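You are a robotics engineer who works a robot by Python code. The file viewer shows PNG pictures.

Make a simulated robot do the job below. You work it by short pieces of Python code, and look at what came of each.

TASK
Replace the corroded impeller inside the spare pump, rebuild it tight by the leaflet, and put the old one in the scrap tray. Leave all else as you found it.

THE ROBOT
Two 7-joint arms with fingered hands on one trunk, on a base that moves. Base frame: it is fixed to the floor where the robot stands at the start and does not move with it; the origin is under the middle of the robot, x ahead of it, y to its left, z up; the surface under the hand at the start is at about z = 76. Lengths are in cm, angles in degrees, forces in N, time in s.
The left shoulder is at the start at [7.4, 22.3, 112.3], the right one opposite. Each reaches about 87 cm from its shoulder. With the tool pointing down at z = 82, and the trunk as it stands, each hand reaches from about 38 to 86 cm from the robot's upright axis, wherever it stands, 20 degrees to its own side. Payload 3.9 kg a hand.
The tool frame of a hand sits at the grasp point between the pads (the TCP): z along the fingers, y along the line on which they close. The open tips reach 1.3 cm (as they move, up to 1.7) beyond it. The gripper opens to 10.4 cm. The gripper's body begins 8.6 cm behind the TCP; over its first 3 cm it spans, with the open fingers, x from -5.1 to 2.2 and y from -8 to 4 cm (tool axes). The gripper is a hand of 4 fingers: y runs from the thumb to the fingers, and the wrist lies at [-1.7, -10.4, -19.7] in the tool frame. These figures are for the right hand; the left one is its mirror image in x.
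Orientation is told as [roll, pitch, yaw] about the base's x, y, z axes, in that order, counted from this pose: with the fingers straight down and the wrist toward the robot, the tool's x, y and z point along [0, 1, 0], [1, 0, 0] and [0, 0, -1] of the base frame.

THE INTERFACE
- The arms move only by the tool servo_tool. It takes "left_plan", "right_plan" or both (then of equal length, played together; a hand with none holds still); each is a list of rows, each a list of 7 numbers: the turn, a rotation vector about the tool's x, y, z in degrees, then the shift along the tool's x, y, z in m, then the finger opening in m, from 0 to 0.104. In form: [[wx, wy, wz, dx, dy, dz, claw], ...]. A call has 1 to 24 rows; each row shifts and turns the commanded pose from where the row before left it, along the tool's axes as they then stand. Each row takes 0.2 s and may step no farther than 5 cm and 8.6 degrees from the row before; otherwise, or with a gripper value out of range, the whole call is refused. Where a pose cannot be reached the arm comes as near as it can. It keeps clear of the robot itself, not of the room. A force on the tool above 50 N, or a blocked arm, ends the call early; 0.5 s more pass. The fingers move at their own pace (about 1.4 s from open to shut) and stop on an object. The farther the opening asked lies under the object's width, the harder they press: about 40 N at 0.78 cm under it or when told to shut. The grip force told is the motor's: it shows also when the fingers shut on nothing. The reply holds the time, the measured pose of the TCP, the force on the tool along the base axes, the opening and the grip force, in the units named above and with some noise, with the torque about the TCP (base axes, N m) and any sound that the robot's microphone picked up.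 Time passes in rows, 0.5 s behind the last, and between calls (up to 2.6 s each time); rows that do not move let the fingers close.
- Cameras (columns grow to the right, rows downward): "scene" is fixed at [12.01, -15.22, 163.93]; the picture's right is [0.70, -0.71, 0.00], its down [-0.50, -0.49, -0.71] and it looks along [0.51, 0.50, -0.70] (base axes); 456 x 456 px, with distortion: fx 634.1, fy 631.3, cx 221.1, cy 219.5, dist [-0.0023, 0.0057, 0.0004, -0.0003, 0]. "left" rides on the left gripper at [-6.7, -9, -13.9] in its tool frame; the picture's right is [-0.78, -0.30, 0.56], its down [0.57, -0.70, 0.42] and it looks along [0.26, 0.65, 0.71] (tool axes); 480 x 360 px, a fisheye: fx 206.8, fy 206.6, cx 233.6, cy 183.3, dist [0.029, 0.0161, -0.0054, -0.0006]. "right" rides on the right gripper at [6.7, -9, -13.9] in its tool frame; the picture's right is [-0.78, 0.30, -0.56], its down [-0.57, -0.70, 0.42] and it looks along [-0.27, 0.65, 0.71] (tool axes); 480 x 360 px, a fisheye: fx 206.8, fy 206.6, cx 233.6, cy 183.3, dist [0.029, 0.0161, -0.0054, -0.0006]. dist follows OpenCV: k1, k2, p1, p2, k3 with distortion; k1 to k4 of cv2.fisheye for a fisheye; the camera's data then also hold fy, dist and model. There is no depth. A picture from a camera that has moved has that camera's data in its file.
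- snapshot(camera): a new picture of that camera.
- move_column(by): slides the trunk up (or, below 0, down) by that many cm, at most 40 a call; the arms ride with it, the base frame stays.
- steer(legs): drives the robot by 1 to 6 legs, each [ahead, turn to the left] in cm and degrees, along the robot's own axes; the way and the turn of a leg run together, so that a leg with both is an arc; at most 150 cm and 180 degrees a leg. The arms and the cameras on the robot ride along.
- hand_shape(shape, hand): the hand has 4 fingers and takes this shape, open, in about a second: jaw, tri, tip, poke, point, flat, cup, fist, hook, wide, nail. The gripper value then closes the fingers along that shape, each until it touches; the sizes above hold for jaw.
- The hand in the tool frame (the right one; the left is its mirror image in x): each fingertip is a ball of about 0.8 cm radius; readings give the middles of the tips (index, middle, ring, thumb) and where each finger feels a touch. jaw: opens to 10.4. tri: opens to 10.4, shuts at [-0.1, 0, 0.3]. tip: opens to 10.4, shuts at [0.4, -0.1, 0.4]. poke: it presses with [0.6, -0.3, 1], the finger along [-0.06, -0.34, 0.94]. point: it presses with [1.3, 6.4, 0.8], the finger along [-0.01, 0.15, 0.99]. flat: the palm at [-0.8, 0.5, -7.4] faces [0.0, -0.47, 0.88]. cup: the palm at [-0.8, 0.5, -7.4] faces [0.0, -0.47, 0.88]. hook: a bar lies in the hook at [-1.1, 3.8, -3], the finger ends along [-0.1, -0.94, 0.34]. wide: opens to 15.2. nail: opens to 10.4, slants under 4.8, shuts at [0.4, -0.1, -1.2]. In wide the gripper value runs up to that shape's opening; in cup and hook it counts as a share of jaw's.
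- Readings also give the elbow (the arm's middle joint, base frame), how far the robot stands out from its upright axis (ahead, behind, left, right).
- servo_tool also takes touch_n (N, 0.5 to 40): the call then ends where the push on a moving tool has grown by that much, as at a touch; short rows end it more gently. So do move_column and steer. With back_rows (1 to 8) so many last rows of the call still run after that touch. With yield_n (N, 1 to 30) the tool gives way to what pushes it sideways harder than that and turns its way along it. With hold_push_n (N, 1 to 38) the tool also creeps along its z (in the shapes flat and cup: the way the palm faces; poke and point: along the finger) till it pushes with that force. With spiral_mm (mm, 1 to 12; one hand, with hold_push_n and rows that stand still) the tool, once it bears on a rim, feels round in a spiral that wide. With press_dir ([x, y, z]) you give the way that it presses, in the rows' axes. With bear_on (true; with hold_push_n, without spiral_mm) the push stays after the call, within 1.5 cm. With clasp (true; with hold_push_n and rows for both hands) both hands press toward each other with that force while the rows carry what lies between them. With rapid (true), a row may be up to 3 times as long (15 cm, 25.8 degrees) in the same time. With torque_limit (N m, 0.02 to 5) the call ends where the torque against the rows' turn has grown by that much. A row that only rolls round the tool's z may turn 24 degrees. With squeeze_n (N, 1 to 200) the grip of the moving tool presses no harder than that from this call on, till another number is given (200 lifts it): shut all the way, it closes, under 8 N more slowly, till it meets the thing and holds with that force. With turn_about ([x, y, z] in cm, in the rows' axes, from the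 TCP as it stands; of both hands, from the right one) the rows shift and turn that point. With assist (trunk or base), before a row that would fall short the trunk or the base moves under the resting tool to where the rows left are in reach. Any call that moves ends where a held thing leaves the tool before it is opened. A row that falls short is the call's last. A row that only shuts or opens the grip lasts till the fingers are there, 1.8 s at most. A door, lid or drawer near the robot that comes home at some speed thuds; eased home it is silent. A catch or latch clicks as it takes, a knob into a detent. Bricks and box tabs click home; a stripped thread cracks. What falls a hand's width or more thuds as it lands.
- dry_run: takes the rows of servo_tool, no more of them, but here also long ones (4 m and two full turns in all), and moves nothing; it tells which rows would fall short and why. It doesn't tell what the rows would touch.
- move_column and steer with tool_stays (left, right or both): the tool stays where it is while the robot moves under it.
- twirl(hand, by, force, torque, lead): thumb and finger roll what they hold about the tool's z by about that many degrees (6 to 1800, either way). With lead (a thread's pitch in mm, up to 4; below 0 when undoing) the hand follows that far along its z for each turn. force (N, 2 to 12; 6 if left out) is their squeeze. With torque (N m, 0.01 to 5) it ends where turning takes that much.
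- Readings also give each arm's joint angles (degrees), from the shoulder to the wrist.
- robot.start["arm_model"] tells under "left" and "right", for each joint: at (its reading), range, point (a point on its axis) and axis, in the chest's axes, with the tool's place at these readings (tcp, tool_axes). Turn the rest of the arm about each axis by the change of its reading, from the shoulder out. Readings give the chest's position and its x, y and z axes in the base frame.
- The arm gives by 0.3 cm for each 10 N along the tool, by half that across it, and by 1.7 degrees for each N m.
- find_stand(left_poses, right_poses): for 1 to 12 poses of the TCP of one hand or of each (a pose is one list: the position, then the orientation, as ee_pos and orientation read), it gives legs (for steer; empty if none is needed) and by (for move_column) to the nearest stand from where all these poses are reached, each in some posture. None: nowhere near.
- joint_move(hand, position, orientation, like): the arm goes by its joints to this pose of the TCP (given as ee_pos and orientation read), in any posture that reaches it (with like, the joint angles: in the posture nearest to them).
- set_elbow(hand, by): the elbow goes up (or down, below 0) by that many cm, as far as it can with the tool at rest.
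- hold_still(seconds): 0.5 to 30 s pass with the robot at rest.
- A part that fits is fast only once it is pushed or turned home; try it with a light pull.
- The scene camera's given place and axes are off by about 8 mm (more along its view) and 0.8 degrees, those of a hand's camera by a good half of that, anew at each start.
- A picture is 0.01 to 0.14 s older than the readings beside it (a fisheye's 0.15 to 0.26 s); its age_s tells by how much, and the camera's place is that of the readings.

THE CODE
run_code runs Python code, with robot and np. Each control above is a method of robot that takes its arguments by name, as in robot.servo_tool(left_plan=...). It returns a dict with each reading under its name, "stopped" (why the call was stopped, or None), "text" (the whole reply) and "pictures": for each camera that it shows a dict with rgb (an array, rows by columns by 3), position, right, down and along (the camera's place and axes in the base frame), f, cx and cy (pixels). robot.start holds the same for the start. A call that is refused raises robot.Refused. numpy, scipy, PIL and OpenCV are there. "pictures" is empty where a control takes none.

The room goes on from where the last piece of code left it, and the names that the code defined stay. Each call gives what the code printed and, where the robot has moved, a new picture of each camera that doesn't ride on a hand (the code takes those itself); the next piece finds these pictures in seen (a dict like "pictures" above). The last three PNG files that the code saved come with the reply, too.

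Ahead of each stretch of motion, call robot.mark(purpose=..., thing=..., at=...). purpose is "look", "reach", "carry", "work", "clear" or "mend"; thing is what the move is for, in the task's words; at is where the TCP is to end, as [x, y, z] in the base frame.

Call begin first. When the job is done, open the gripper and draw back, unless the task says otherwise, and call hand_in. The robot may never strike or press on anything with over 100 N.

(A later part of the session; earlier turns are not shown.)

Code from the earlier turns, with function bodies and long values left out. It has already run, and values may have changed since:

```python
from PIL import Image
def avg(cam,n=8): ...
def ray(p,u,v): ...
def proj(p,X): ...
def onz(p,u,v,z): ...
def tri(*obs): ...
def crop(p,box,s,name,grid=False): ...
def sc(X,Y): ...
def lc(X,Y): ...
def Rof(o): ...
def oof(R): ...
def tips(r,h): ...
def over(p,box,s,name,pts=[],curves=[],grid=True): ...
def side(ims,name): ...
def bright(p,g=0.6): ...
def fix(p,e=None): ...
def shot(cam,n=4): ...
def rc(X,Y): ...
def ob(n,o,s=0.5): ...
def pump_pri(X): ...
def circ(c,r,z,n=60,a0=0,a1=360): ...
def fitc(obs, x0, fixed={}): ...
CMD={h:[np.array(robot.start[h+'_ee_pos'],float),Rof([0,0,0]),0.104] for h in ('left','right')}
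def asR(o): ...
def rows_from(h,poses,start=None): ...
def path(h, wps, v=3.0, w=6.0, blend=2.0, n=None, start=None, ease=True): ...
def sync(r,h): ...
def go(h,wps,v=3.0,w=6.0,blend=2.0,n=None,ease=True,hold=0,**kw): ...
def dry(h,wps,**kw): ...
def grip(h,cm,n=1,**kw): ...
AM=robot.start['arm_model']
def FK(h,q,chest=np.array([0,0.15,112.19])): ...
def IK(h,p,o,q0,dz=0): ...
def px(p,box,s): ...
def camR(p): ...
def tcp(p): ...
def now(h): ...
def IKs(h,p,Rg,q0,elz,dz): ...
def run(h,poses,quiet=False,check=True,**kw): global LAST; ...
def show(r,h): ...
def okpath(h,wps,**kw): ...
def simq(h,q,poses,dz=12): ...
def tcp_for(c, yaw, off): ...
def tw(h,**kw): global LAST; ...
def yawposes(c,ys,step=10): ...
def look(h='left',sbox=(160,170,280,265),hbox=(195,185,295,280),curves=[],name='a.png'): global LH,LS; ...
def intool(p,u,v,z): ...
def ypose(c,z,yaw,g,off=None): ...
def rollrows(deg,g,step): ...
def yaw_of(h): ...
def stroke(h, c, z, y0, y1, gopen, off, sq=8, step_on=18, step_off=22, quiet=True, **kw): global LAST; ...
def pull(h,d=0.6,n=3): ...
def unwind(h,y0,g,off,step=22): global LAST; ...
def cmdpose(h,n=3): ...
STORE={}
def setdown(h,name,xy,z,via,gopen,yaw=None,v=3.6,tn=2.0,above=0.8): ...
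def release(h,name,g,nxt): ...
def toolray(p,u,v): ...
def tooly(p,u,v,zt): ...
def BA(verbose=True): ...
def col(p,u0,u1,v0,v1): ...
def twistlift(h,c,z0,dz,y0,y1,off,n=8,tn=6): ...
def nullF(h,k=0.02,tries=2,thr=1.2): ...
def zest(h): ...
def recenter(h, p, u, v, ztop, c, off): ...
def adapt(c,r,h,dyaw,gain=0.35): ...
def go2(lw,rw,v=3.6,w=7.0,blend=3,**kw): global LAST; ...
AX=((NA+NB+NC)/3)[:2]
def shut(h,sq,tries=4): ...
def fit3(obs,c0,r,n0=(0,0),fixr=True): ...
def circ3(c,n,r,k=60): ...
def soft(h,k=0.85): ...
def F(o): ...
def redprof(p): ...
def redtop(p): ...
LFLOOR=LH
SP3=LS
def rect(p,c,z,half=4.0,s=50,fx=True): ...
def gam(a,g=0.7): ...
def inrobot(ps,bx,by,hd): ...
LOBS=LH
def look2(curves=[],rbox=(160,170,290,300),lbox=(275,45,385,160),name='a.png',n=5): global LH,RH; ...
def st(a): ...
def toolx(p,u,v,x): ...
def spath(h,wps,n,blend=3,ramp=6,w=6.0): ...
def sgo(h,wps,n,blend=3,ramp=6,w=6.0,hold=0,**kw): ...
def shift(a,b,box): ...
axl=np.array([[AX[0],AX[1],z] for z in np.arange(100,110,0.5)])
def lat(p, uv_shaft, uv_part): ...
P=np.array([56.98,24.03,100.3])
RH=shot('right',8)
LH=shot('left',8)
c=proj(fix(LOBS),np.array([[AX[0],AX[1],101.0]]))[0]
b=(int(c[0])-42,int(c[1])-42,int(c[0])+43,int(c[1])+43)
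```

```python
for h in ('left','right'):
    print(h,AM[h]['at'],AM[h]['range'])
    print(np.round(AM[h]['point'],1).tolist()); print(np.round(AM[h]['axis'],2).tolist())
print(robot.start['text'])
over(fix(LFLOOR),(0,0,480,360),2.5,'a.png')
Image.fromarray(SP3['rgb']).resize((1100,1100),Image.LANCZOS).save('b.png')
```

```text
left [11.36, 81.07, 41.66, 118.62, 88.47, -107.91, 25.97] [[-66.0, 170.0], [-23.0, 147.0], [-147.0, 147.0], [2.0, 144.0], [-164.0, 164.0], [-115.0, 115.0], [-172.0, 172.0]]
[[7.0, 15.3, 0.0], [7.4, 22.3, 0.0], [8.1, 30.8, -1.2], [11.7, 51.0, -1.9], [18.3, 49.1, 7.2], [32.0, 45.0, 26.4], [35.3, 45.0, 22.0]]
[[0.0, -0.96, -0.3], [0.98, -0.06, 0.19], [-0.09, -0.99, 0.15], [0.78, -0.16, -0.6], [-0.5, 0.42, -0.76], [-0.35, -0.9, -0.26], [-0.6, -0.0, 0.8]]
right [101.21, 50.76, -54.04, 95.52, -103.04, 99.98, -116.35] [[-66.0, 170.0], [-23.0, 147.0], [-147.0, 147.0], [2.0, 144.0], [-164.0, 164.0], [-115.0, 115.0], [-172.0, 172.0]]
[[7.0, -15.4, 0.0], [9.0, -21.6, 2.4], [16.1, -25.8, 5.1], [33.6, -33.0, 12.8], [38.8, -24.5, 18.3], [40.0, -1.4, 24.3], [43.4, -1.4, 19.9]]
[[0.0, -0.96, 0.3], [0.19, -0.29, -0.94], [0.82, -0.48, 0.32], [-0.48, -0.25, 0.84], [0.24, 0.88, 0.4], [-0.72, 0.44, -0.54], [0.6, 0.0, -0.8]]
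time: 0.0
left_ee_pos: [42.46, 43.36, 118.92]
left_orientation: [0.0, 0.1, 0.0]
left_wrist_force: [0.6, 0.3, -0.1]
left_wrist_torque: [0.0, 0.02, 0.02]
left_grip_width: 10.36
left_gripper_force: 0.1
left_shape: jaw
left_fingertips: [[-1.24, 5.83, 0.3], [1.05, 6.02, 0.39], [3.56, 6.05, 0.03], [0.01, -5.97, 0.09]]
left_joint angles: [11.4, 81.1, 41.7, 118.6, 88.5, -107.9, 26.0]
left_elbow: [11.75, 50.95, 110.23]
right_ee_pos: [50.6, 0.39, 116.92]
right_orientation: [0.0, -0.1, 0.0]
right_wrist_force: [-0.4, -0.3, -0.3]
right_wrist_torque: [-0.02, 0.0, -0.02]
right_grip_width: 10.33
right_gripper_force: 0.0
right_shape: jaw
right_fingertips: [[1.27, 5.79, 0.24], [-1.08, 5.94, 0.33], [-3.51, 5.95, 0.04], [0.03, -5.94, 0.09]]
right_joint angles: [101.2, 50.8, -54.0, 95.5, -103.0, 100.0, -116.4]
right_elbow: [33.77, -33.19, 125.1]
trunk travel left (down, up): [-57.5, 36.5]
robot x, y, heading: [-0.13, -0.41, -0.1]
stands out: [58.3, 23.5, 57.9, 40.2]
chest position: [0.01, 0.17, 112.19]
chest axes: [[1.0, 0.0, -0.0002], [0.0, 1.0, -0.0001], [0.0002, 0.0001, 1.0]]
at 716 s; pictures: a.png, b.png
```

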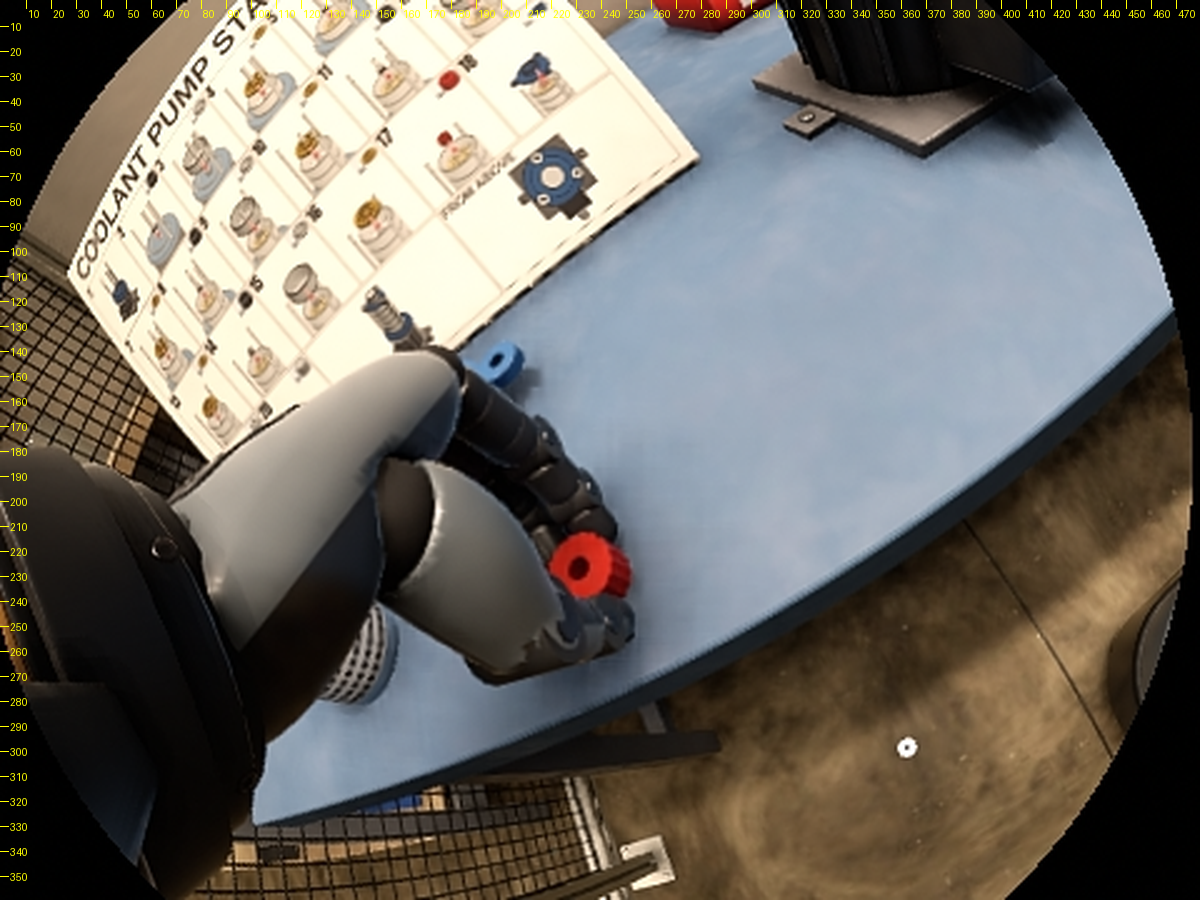

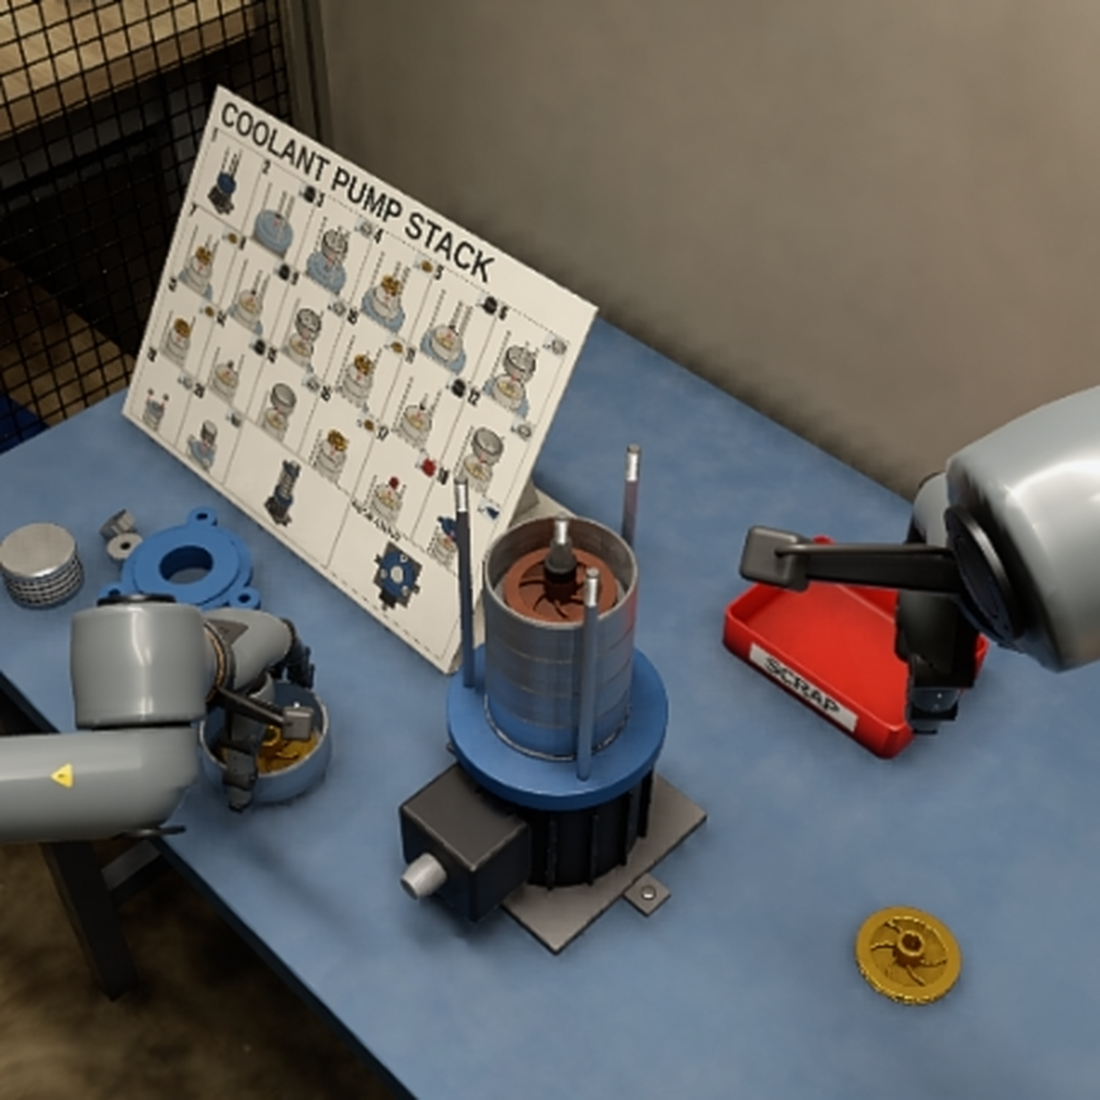

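```python
robot.mark(purpose='clear',thing='new impeller',at=[68.0,-6.0,106.0])
r=go('right',[([57.0,24.05,109.8],14),([60,14,110.5],14),([68,-6,106],14)],v=3.6,blend=2)
robot.mark(purpose='carry',thing='spacer back onto the shaft',at=[56.8,24.7,101.8])
r=robot.steer(legs=[[-19.2,0]],tool_stays='left'); LAST=r; print(r['stopped'],r['robot x, y, heading'],r['chest position'])
r=robot.move_column(by=124.0-r['chest position'][2],tool_stays='left'); LAST=r; print(r['text'])
sync(r,'left'); sync(r,'right')
```

```text
right t 718.7 stop: None pos [68.06, -6.18, 106.0] ori [0.1, 0.1, 13.7] F [-0.9, 0.3, 0.3] T [0.0, 0.01, 0.01] w 2.32 gf 0.0 | cmd [ 68.  -6. 106.] | settled [ 67.88  -6.05 106.11] | q [  86   71  -61  118 -103   76 -124]
None [0.02, 0.2, -0.0] [0.28, -0.02, 115.25]
time: 725.2
left_ee_pos: [59.73, 42.93, 107.94]
left_orientation: [-0.1, 0.2, -40.6]
left_wrist_force: [0.4, 0.1, -0.3]
left_wrist_torque: [-0.02, 0.0, 0.03]
left_grip_width: 0.21
left_gripper_force: 5.0
left_shape: tri
left_fingertips: [[-0.74, 0.69, 0.36], [1.06, 0.03, 0.47], [2.96, -0.6, -6.28], [-0.15, -1.56, 0.18]]
left_touch: [[-0.59, 0.51, 0.38], [0.89, -0.07, 0.39], -, [0.03, -1.12, 0.27]]
left_joint angles: [28.7, 71.1, -6.0, 89.4, 91.8, -79.0, -28.3]
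left_elbow: [19.2, 48.5, 117.66]
right_ee_pos: [48.86, -6.04, 114.59]
right_orientation: [0.0, 0.1, 13.7]
right_wrist_force: [-0.4, -0.4, -0.8]
right_wrist_torque: [-0.02, -0.01, 0.04]
right_grip_width: 2.32
right_gripper_force: 0.1
right_shape: nail
right_fingertips: [[0.84, 1.8, -1.19], [-1.09, -0.36, -4.6], [-2.98, -0.73, -5.33], [0.05, -2.03, -1.23]]
right_joint angles: [85.7, 71.1, -61.3, 118.2, -102.8, 75.7, -124.3]
right_elbow: [28.21, -42.72, 131.88]
trunk travel left (down, up): [-69.2, 24.8]
robot x, y, heading: [0.03, 0.2, -0.0]
stands out: [65.2, 23.5, 55.9, 48.9]
chest position: [0.25, -0.02, 123.71]
chest axes: [[1.0, -0.002, -0.0002], [0.002, 1.0, -0.0001], [0.0002, 0.0001, 1.0]]
at 725 s; pictures: scene
```

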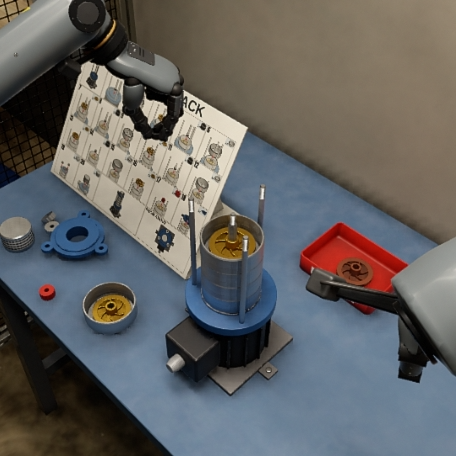

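```python
Lsp=shot('left',12); Ssp=shot('scene',8)
b=(205,195,270,260)
def g2(p,g=0.6):
    q=dict(p); q['rgb']=(255*(p['rgb']/255.)**g).astype(np.uint8); return q
side([over(fix(g2(LOBS)),b,8,None),over(fix(g2(LH)),b,8,None),over(fix(g2(Lsp)),b,8,None,pts=tips(LAST,'left'))],'a.png')
over(fix(g2(Ssp)),(120,85,200,155),10,'b.png',pts=tips(LAST,'left'))
```

```text
at 725 s; pictures: a.png, b.png
```

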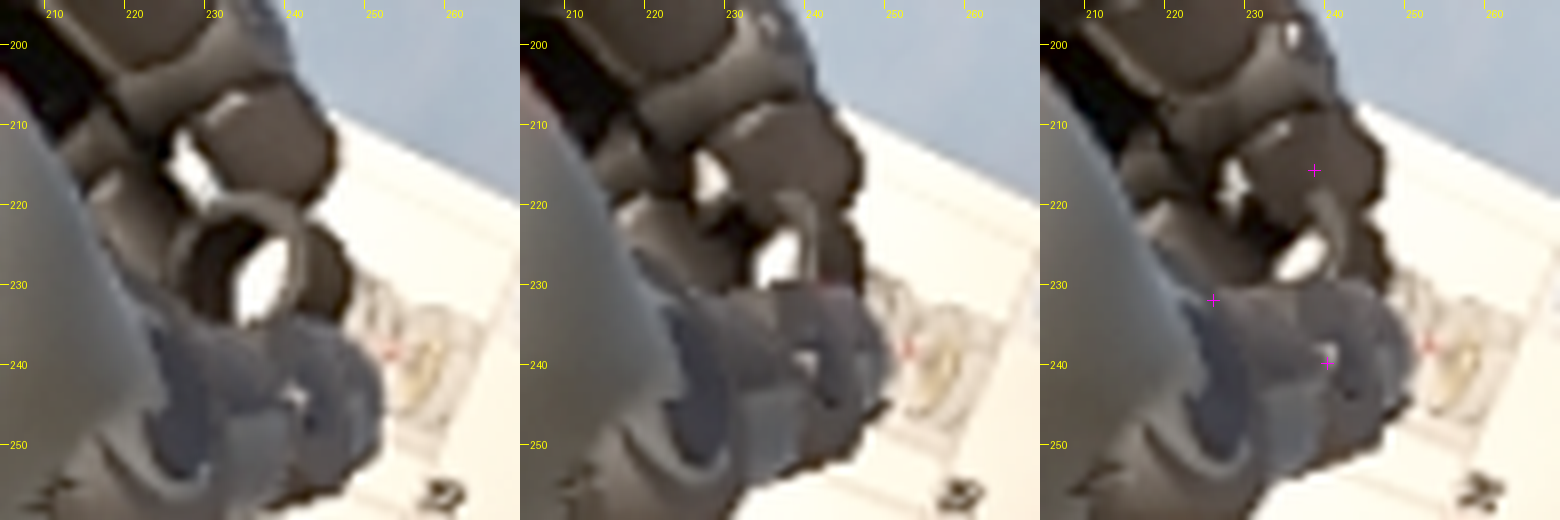

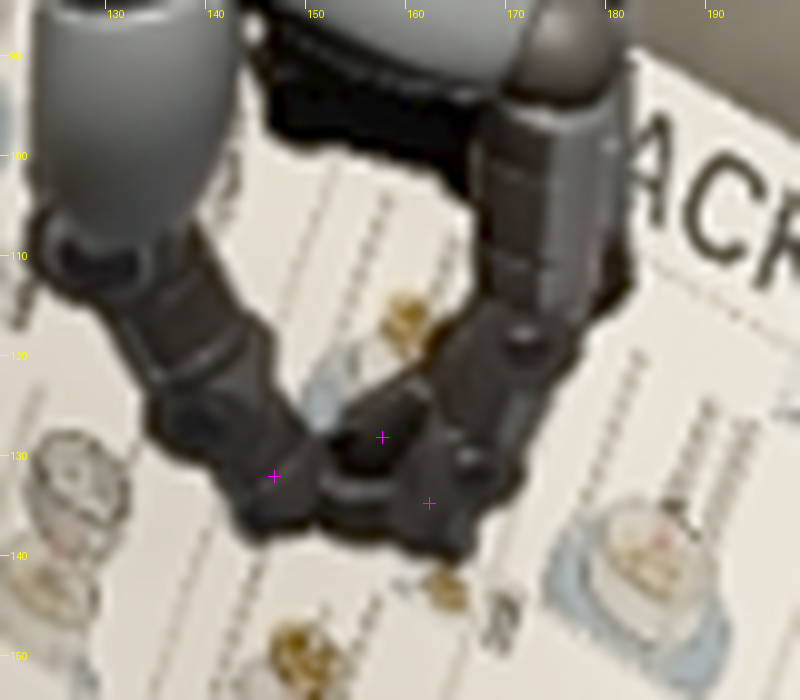

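```python
oS=tooly(LOBS,233.6,227.0,0.0); print(oS)
t=tcp_for(AX,33,oS); print(t)
robot.mark(purpose='carry',thing='spacer back onto the shaft',at=[float(t[0]),float(t[1]),101.8])
CMD['left'][2]=0.0
r=sgo('left',[([58.5,36,109.6],-15),([t[0],t[1],109.6],33),([t[0],t[1],107.4],33)],n=17,blend=2,ramp=4,w=7,squeeze_n=3.5)
print(r['left_fingertips'],r['left_elbow'])
LH=shot('left',10); LS=shot('scene',8)
side([over(fix(g2(LH)),(205,190,305,290),7.2,None,pts=tips(LAST,'left'),curves=[axl]),over(fix(g2(LS)),(195,170,275,250),9,None,curves=[axl])],'a.png')
```

```text
[ 0.09 -0.11 -0.  ]
[56.67 24.66]
left t 728.8 stop: None pos [56.66, 24.66, 107.41] ori [0.0, -0.2, 33.0] F [0.3, -0.3, -0.3] T [0.0, -0.03, 0.0] w 0.28 gf 2.9 | cmd [ 56.67  24.66 107.4 ] | settled [ 56.69  24.75 107.44] | q [  40   61  -34  124   39 -104   84]
   > left_touch: [[-0.61, 0.52, 0.37], [0.91, -0.21, 0.52], -, [-0.04, -1.17, 0.25]]
[[-0.74, 0.69, 0.36], [1.09, -0.01, 0.46], [3.07, -0.6, -6.06], [-0.15, -1.56, 0.18]] [24.76, 44.74, 115.17]
at 729 s; pictures: scene, a.png
```

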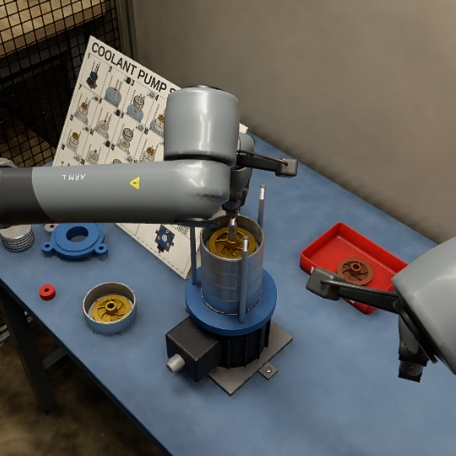

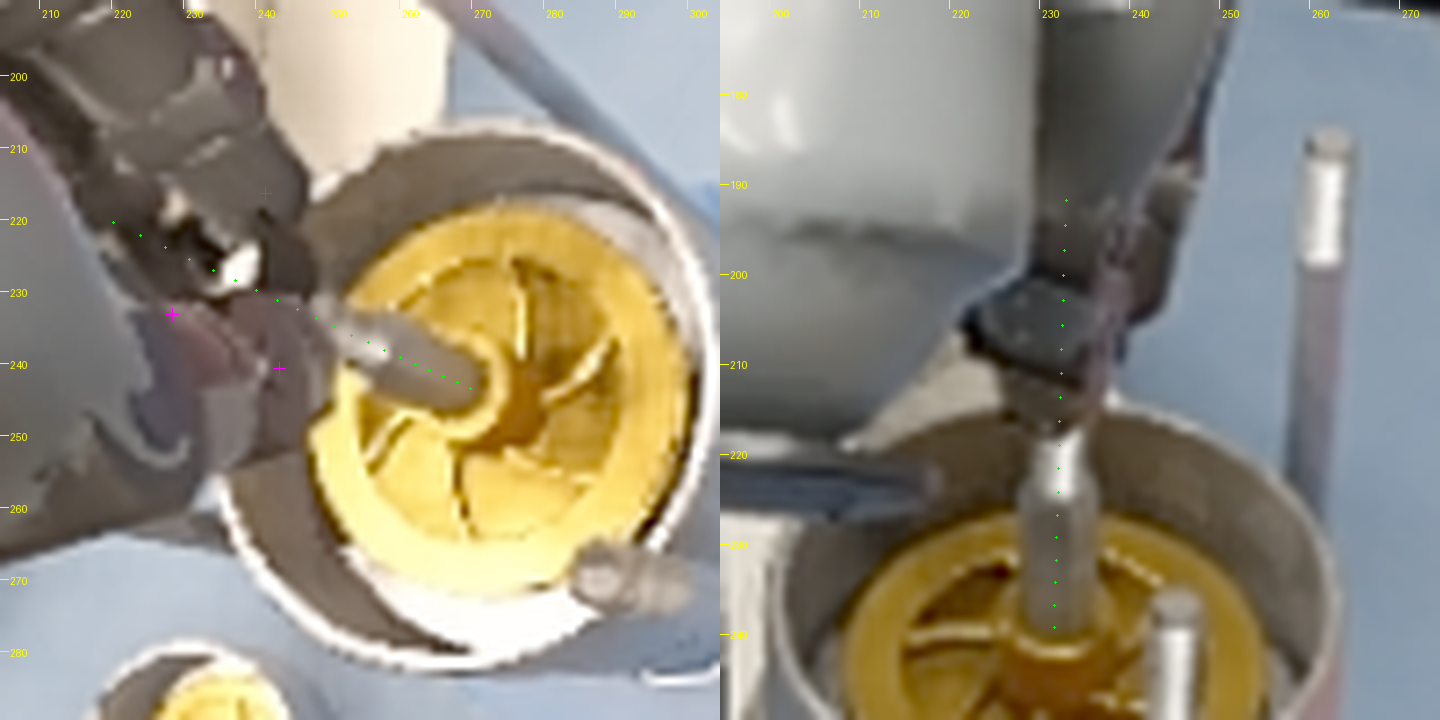

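```python
P=np.array([56.76,24.70,107.4])
r=go('left',[([P[0],P[1],107.0],),([P[0],P[1],105.7],)],v=0.25,blend=0.1,ease=False,touch_n=2.0)
print(r['left_fingertips'])
LH=shot('left',10); LS=shot('scene',8)
side([over(fix(g2(LH)),(210,200,280,270),720/70,None,pts=tips(LAST,'left'),curves=[axl]),over(fix(g2(LS)),(205,190,265,250),12,None,curves=[axl])],'a.png')
```

```text
left t 730.6 stop: None pos [56.7, 24.62, 105.86] ori [0.1, -0.2, 32.9] F [0.4, 0.5, -1.0] T [0.03, -0.01, -0.02] w 0.28 gf 2.4 | cmd [ 56.76  24.7  105.7 ] | settled [ 56.69  24.76 105.82] | q [  38   61  -36  124   37 -102   85]
   > left_touch: [[-0.55, 0.55, 0.45], [0.89, -0.08, 0.42], -, [0.04, -1.19, 0.29]]
[[-0.74, 0.69, 0.36], [1.09, -0.01, 0.46], [3.07, -0.6, -6.06], [-0.15, -1.56, 0.18]]
at 731 s; pictures: scene, a.png
```

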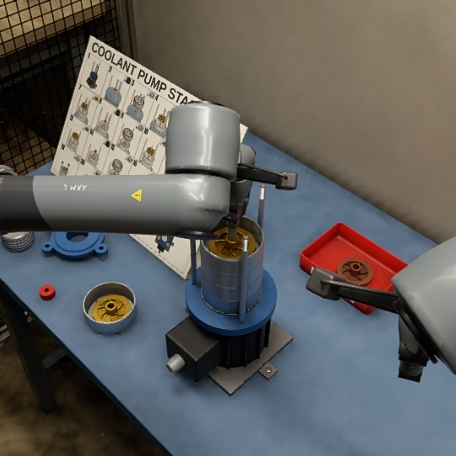

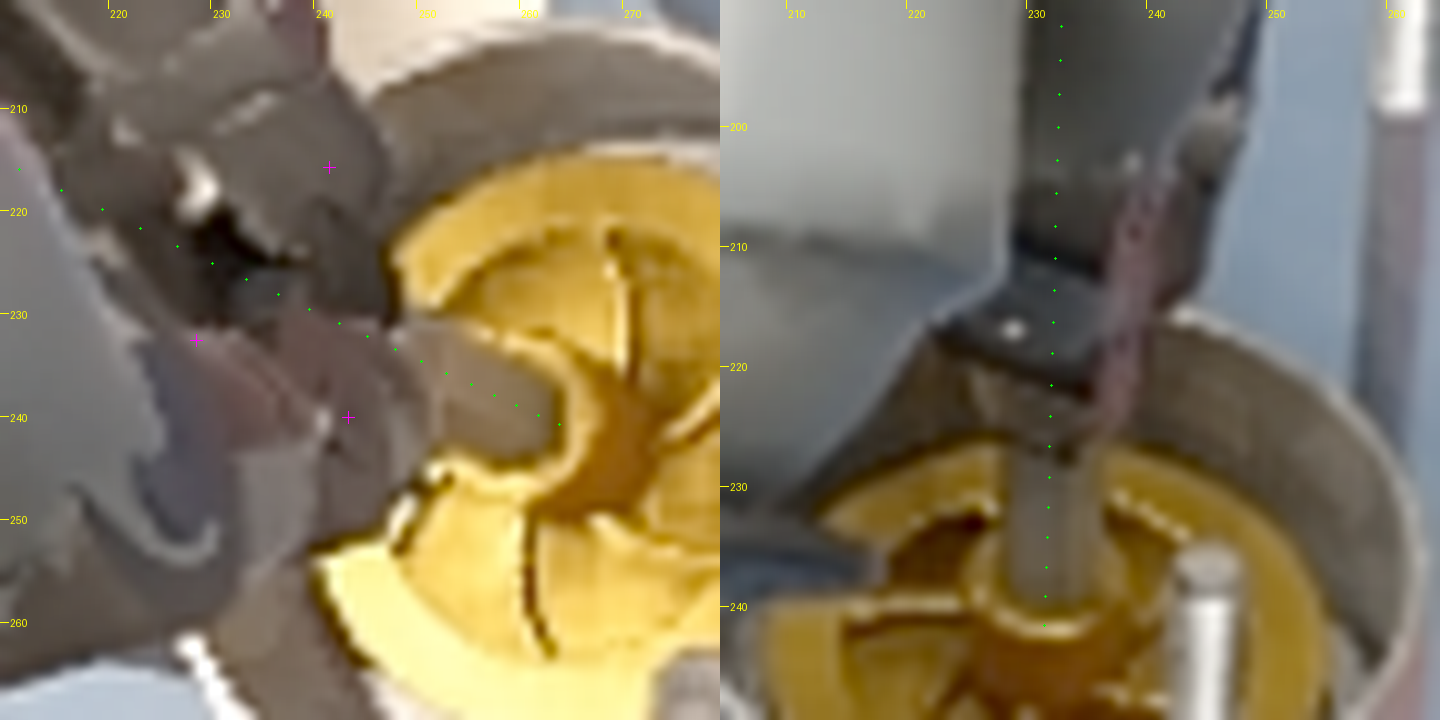

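```python
r=go('left',[([P[0],P[1],105.5],33,0.9)],n=2,ease=False,hold=1)
print(r['left_fingertips'])
La=shot('left',8)
r=go('left',[([P[0],P[1],101.2],33,0.9)],v=0.35,ease=False,touch_n=2.5)
print(r['left_fingertips'])
LH=shot('left',10); LS=shot('scene',8)
side([over(fix(g2(La)),(210,200,280,270),8,None),over(fix(g2(LH)),(210,200,280,270),8,None,pts=tips(LAST,'left'),curves=[axl]),over(fix(g2(LS)),(205,200,261,256),10,None,curves=[axl])],'a.png')
```

```text
left t 731.7 stop: None pos [56.77, 24.61, 105.63] ori [0.1, -0.2, 32.9] F [0.8, -0.6, -0.7] T [-0.02, 0.03, 0.01] w 0.86 gf 0.0 | cmd [ 56.76  24.7  105.5 ] | settled [ 56.77  24.64 105.4 ] | q [  38   61  -37  124   37 -102   85]
[[-0.79, 1.1, 0.4], [1.11, 0.59, 0.45], [3.05, -0.72, -5.89], [-0.09, -1.81, 0.31]]
left t 733.6 stop: stopped in row 6 (left hand): the force on the tool changed by as much as was asked; the commanded pose now lies on the row's line, as far along as the tool got pos [56.72, 24.59, 104.25] ori [0.1, -0.2, 32.9] F [-1.5, 0.3, -0.6] T [-0.01, 0.02, -0.01] w 0.86 gf 0.2 | cmd [ 56.72  24.59 104.25] | settled [ 56.7   24.59 104.25] | q [  37   61  -38  124   35 -101   85]
   > left_touch: [-, -, -, [-0.09, -0.69, 0.67]]
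   > stopped in row 6 (left hand): the force on the tool changed by as much as was asked; the commanded pose now lies on the row's line, as far along as the tool got
[[-0.8, 1.34, 0.35], [1.05, 1.19, 0.37], [3.03, -0.72, -5.48], [0.02, -1.31, 0.33]]
at 734 s; pictures: scene, a.png
```

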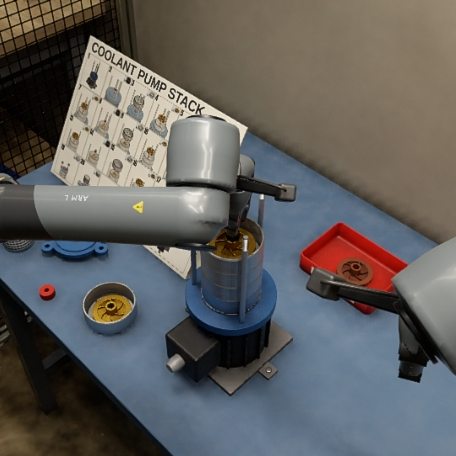

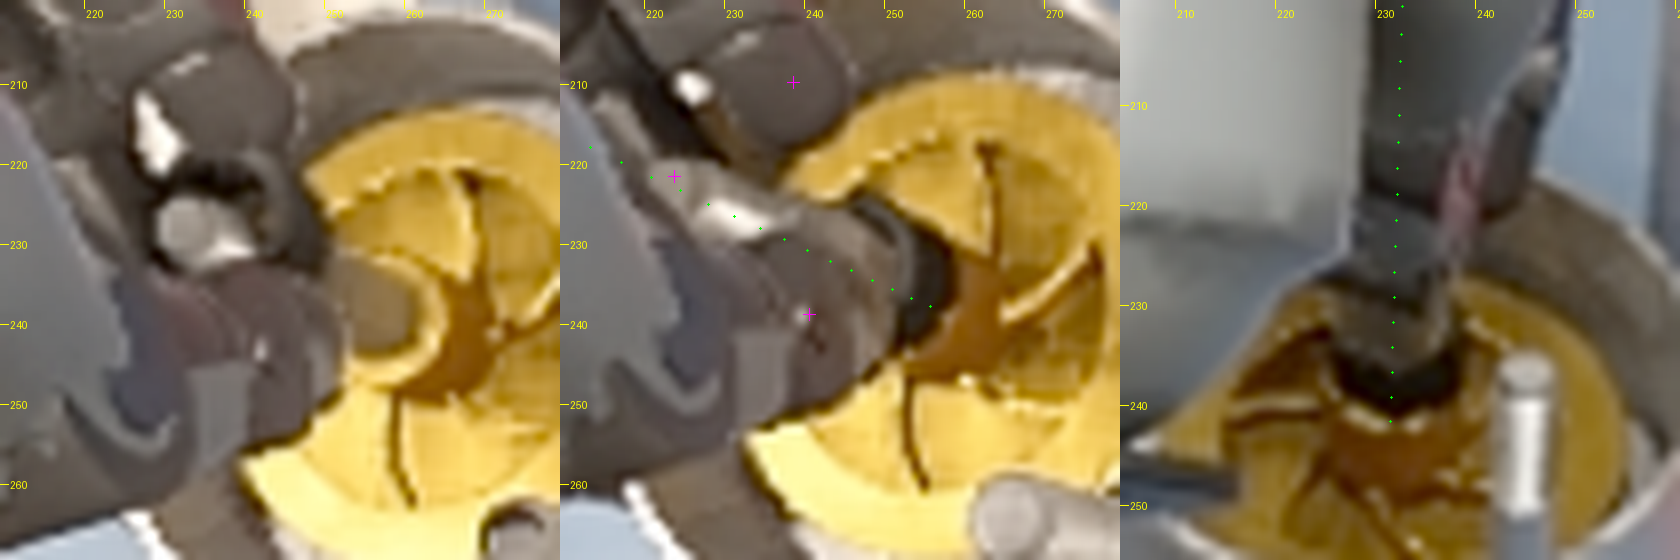

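```python
for k,v in STORE.items(): print(k,{a:(np.round(b,2).tolist() if isinstance(b,np.ndarray) else b) for a,b in v.items() if a in('pos','tips','touch')})
robot.mark(purpose='clear',thing='spacer',at=[56.7,24.6,110.0])
r=go('left',[([56.72,24.6,104.9],33,2.2)],n=2,ease=False,quiet=True)
robot.mark(purpose='reach',thing='top chamber with its impeller',at=[46.25,42.9,78.0])
r=go('left',[([56.7,24.65,110.5],33,3.0),([50,36,108],33,8),([46.25,42.9,92],33.3,10.4),([46.25,42.9,82.5],33.3,10.4)],v=3.8,blend=2.5)
LH=shot('left',10); LS=shot('scene',12)
side([over(fix(g2(SP3,0.8)),(205,205,261,261),12,None),over(fix(g2(LS,0.8)),(205,205,261,261),12,None)],'a.png')
side([over(fix(STORE['chamber']['pic_open']),(170,150,330,310),4.5,None),over(fix(LH),(170,150,330,310),4.5,None,pts=tips(LAST,'left'))],'b.png') if 'chamber' in STORE else over(fix(LH),(170,150,330,310),4.5,'b.png',pts=tips(LAST,'left'))
```

```text
thumb nut A {'pos': [53.05, 59.04, 77.41], 'tips': [[-0.81, 1.33, 0.41], [1.09, -0.3, -5.46], [3.03, -0.6, -6.17], [-0.07, -2.41, 0.27]], 'touch': [[-0.75, 0.84, 0.34], None, None, [0.01, -1.7, 0.28]]}
thumb nut B {'pos': [53.12, 53.13, 77.31], 'tips': [[-0.79, 1.33, 0.44], [1.14, 1.23, 0.37], [3.02, -0.56, -6.36], [-0.03, -2.33, 0.28]], 'touch': [[-0.66, 0.92, 0.49], [0.75, 0.75, 0.35], None, [0.03, -1.72, 0.29]]}
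thumb nut C {'pos': [52.86, 47.95, 77.17], 'tips': [[-0.79, 1.34, 0.39], [1.09, 1.21, 0.39], [3.01, -0.35, -6.54], [0.07, -2.4, 0.27]], 'touch': [[-0.51, 0.79, 0.43], [0.76, 0.71, 0.4], None, [-0.03, -1.78, 0.35]]}
red shaft nut {'pos': [41.3, 53.99, 77.36], 'tips': [[-0.76, 1.2, 0.37], [1.07, 1.29, 0.37], [2.93, -0.47, -6.43], [-0.02, -2.2, 0.27]], 'touch': [[-0.6, 0.81, 0.54], [0.67, 0.81, 0.32], None, [0.13, -1.49, 0.26]]}
top chamber with its impeller {'pos': [46.19, 42.86, 78.62], 'tips': [[-1.26, 5.24, 0.54], [1.14, 4.97, 0.45], [3.0, -0.55, -6.47], [0.0, -5.28, 0.27]], 'touch': [[-0.97, 4.6, -0.61], [0.81, 4.45, 0.53], None, [-0.11, -4.56, -1.02]]}
left t 737.7 stop: None pos [46.43, 43.07, 82.54] ori [0.0, 0.3, 33.2] F [-0.8, 0.0, 0.1] T [-0.01, 0.02, -0.02] w 10.25 gf 0.1 | cmd [46.25 42.9  82.5 ] | settled [46.45 43.08 82.41] | q [-16  61 -17 115  13 -60  74]
at 738 s; pictures: scene, a.png, b.png
```

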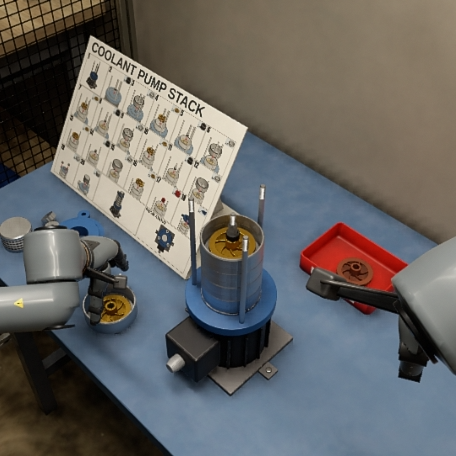

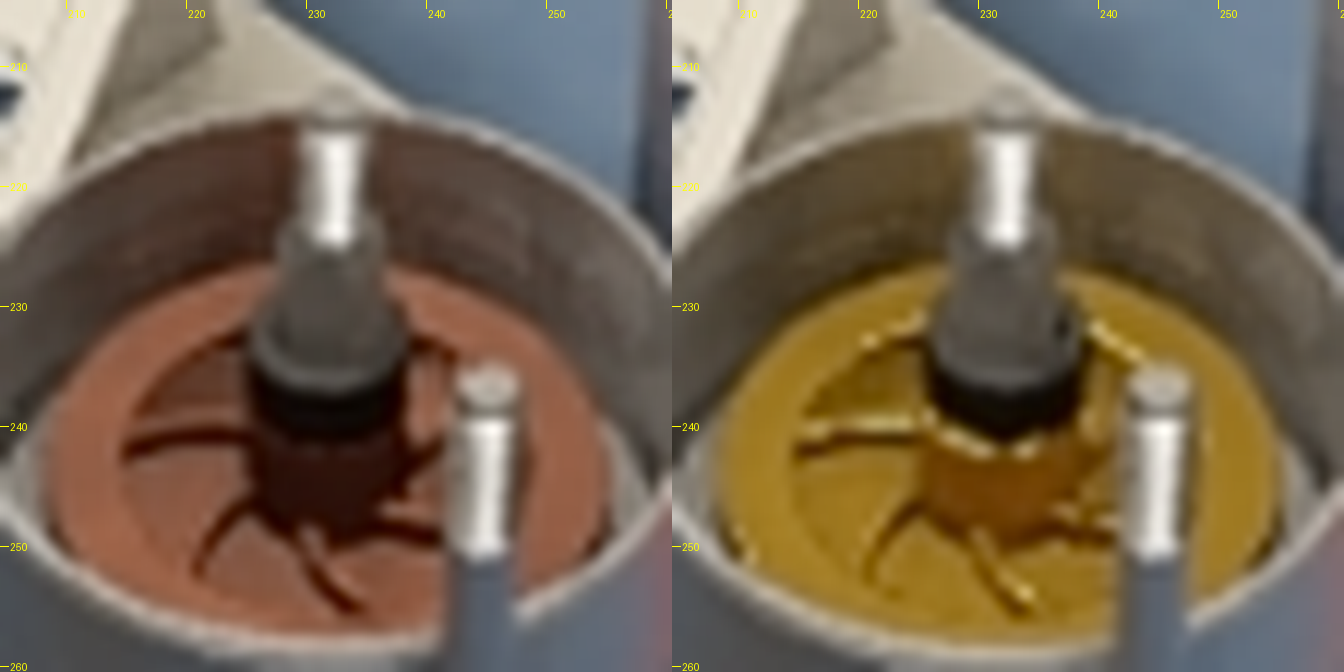

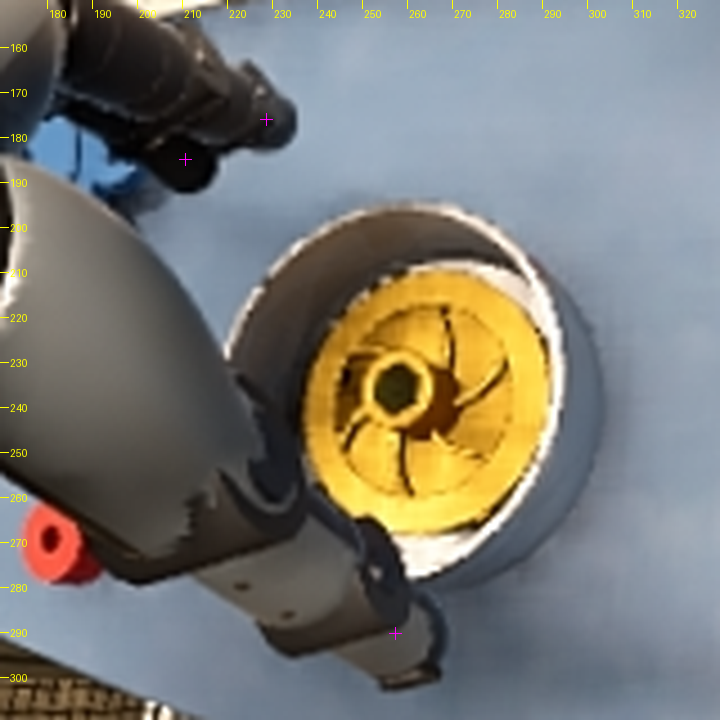

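```python
LCH=shot('left',14)
b=(210,185,310,285)
over(fix(LCH),b,10,'a.png')
ch=onz(fix(LCH),257.6,235.4,78.7); print(ch)
a=rect(LCH,ch,78.7,half=1.5,s=160); a2=rect(LCH,(46.4,43.1),79.1,half=5,s=48)
Image.fromarray(np.hstack([a,a2])).save('b.png')
```

```text
[46.41 42.67 78.7 ]
at 738 s; pictures: a.png, b.png
```

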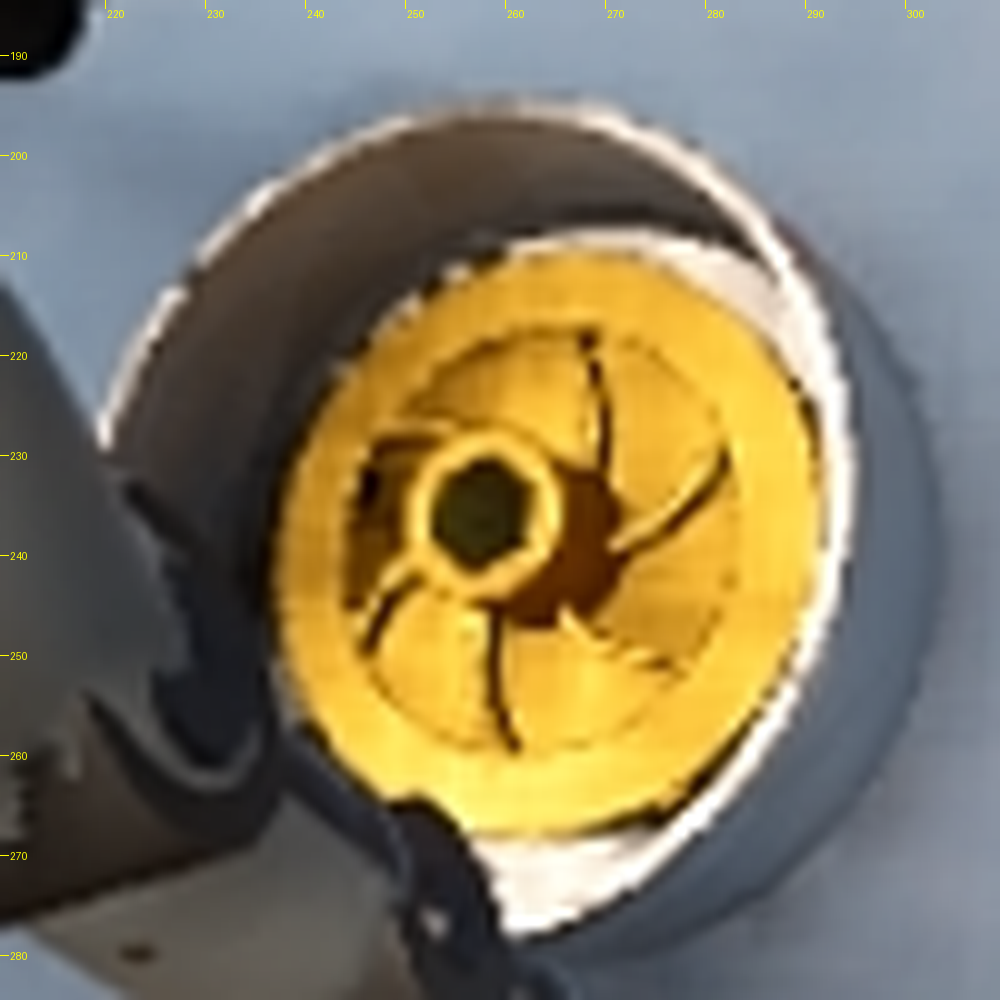

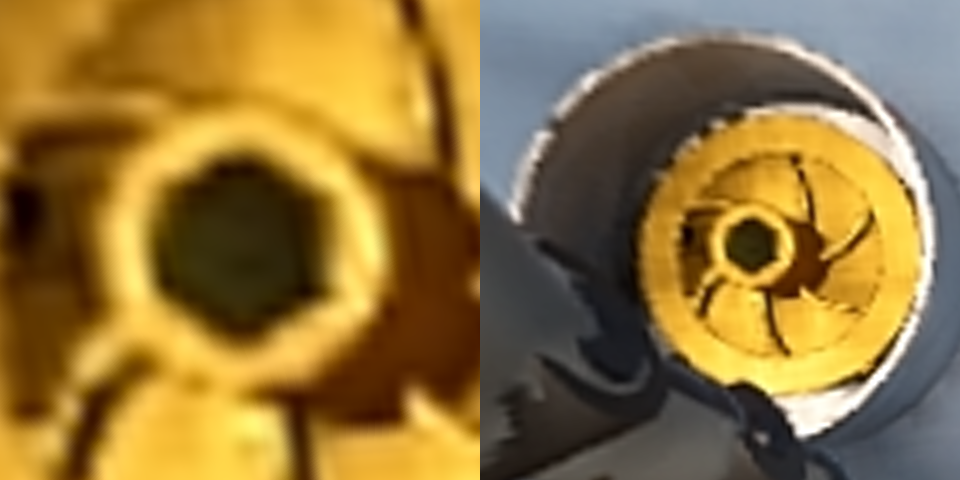

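```python
f=px(LCH,b,10)
obs=[f(*q) for q in [(105,430),(170,298),(255,203),(345,145),(480,110),(600,118),(700,165),(775,250),(825,350),(843,470),(828,590),(785,700),(715,800),(630,880),(540,922)]]
x,res=fitc(obs,[46.4,43.1,4.3,79.15],{3:79.15}); print(x,res)
x2,res=fitc(obs,[46.4,43.1,4.3,79.15],{2:4.31}); print(x2)
for z in (78.2,78.3,78.4): print(z,onz(fix(LCH),257.8,235.5,z))
obs2=[f(*q) for q in [(278,560),(300,445),(360,360),(450,290),(600,252),(700,285),(780,370),(815,480),(800,620),(740,740),(650,815),(530,835),(330,740)]]
x3,res=fitc(obs2,[46.4,43.1,3.3,77.2],{3:77.2}); print(x3,res)
print(LCH['position'],LAST['left_ee_pos'])
k='top chamber with its impeller'
side([over(fix(STORE[k]['pic']),(170,150,330,310),4.5,None),over(fix(STORE[k]['pic_open']),(170,150,330,310),4.5,None)],'a.png')
```

```text
[46.32 43.05  4.33 79.15] [-0.01  0.    0.02  0.   -0.03  0.01  0.03 -0.02  0.01  0.01 -0.   -0.01
 -0.02  0.03 -0.  ]
[46.3  43.    4.31 79.23]
78.2 [46.5  42.93 78.2 ]
78.3 [46.48 42.87 78.3 ]
78.4 [46.46 42.82 78.4 ]
[46.41 42.84  3.24 77.2 ] [-0.01  0.07 -0.01 -0.04  0.02  0.02 -0.02 -0.03 -0.03  0.05  0.08 -0.06
 -0.04]
[42.64 32.57 96.35] [46.43, 43.07, 82.54]
at 738 s; pictures: a.png
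```

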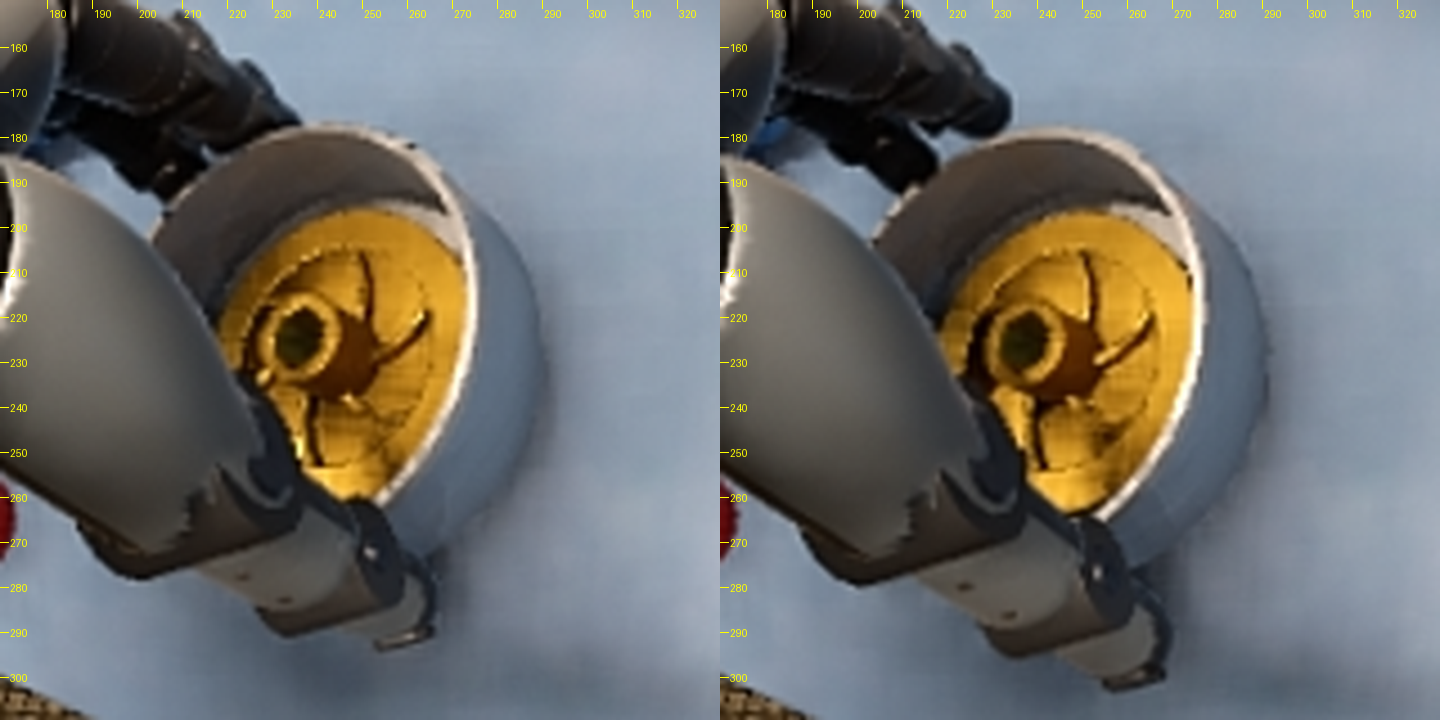

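```python
P=CMD['left'][0].copy()
r=go('left',[([P[0]-0.02,P[1]-0.02,78.1],33.3,10.4)],v=1.5)
r=shut('left',13)
La=shot('left',8)
robot.mark(purpose='carry',thing='top chamber with its impeller onto the pump',at=[56.5,24.7,103.1])
r=sgo('left',[([P[0]-0.02,P[1]-0.02,80.6],)],n=6,ramp=3,hold=2)
print(r['left_fingertips'])
Lb=shot('left',8)
side([over(fix(La),(190,165,300,295),6,None),over(fix(Lb),(190,165,300,295),6,None)],'a.png')
```

```text
left t 739.2 stop: None pos [46.22, 42.74, 77.98] ori [0.0, 0.3, 33.3] F [0.3, -0.4, 1.4] T [-0.03, 0.04, 0.02] w 10.03 gf 0.1 | cmd [46.23 42.88 78.1 ] | settled [46.28 42.89 78.09] | q [-14  57 -22 108   8 -56  76]
   > left_touch: [-, -, -, [-0.21, -4.64, -1.25]]
left t 740.3 stop: None pos [46.36, 42.87, 78.03] ori [0.0, 0.3, 33.3] F [-0.2, -0.9, 0.2] T [0.03, 0.0, -0.02] w 8.82 gf 13.0 | cmd [46.23 42.88 78.1 ] | settled [46.34 43.01 78.  ] | q [-14  57 -22 108   8 -56  76]
   > left_mean force: [-0.18, -0.19, 1.14]
   > left_touch: [[-0.86, 4.4, -1.44], [0.92, 4.38, 0.41], -, [-0.19, -4.59, -1.3]]
   tips [[-1.17, 5.21, 0.45], [1.09, 5.03, 0.42], [3.06, -0.64, -5.43], [-0.08, -5.82, 0.21]]
left t 742.0 stop: None pos [46.21, 42.94, 80.53] ori [0.0, 0.3, 33.3] F [0.6, 0.5, -2.0] T [-0.01, 0.0, -0.03] w 8.99 gf 13.3 | cmd [46.23 42.88 80.6 ] | settled [46.24 43.   80.42] | q [-15  60 -19 112  11 -58  75]
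   > left_mean force: [-0.6, -0.27, -2.83]
   > left_touch: [[-0.9, 4.41, 0.45], [0.91, 4.4, 0.42], -, [-0.11, -4.56, -1.04]]
[[-1.1, 4.82, 0.38], [1.12, 4.92, 0.27], [2.97, -0.47, -6.37], [0.06, -5.58, 0.2]]
at 742 s; pictures: scene, a.png
```

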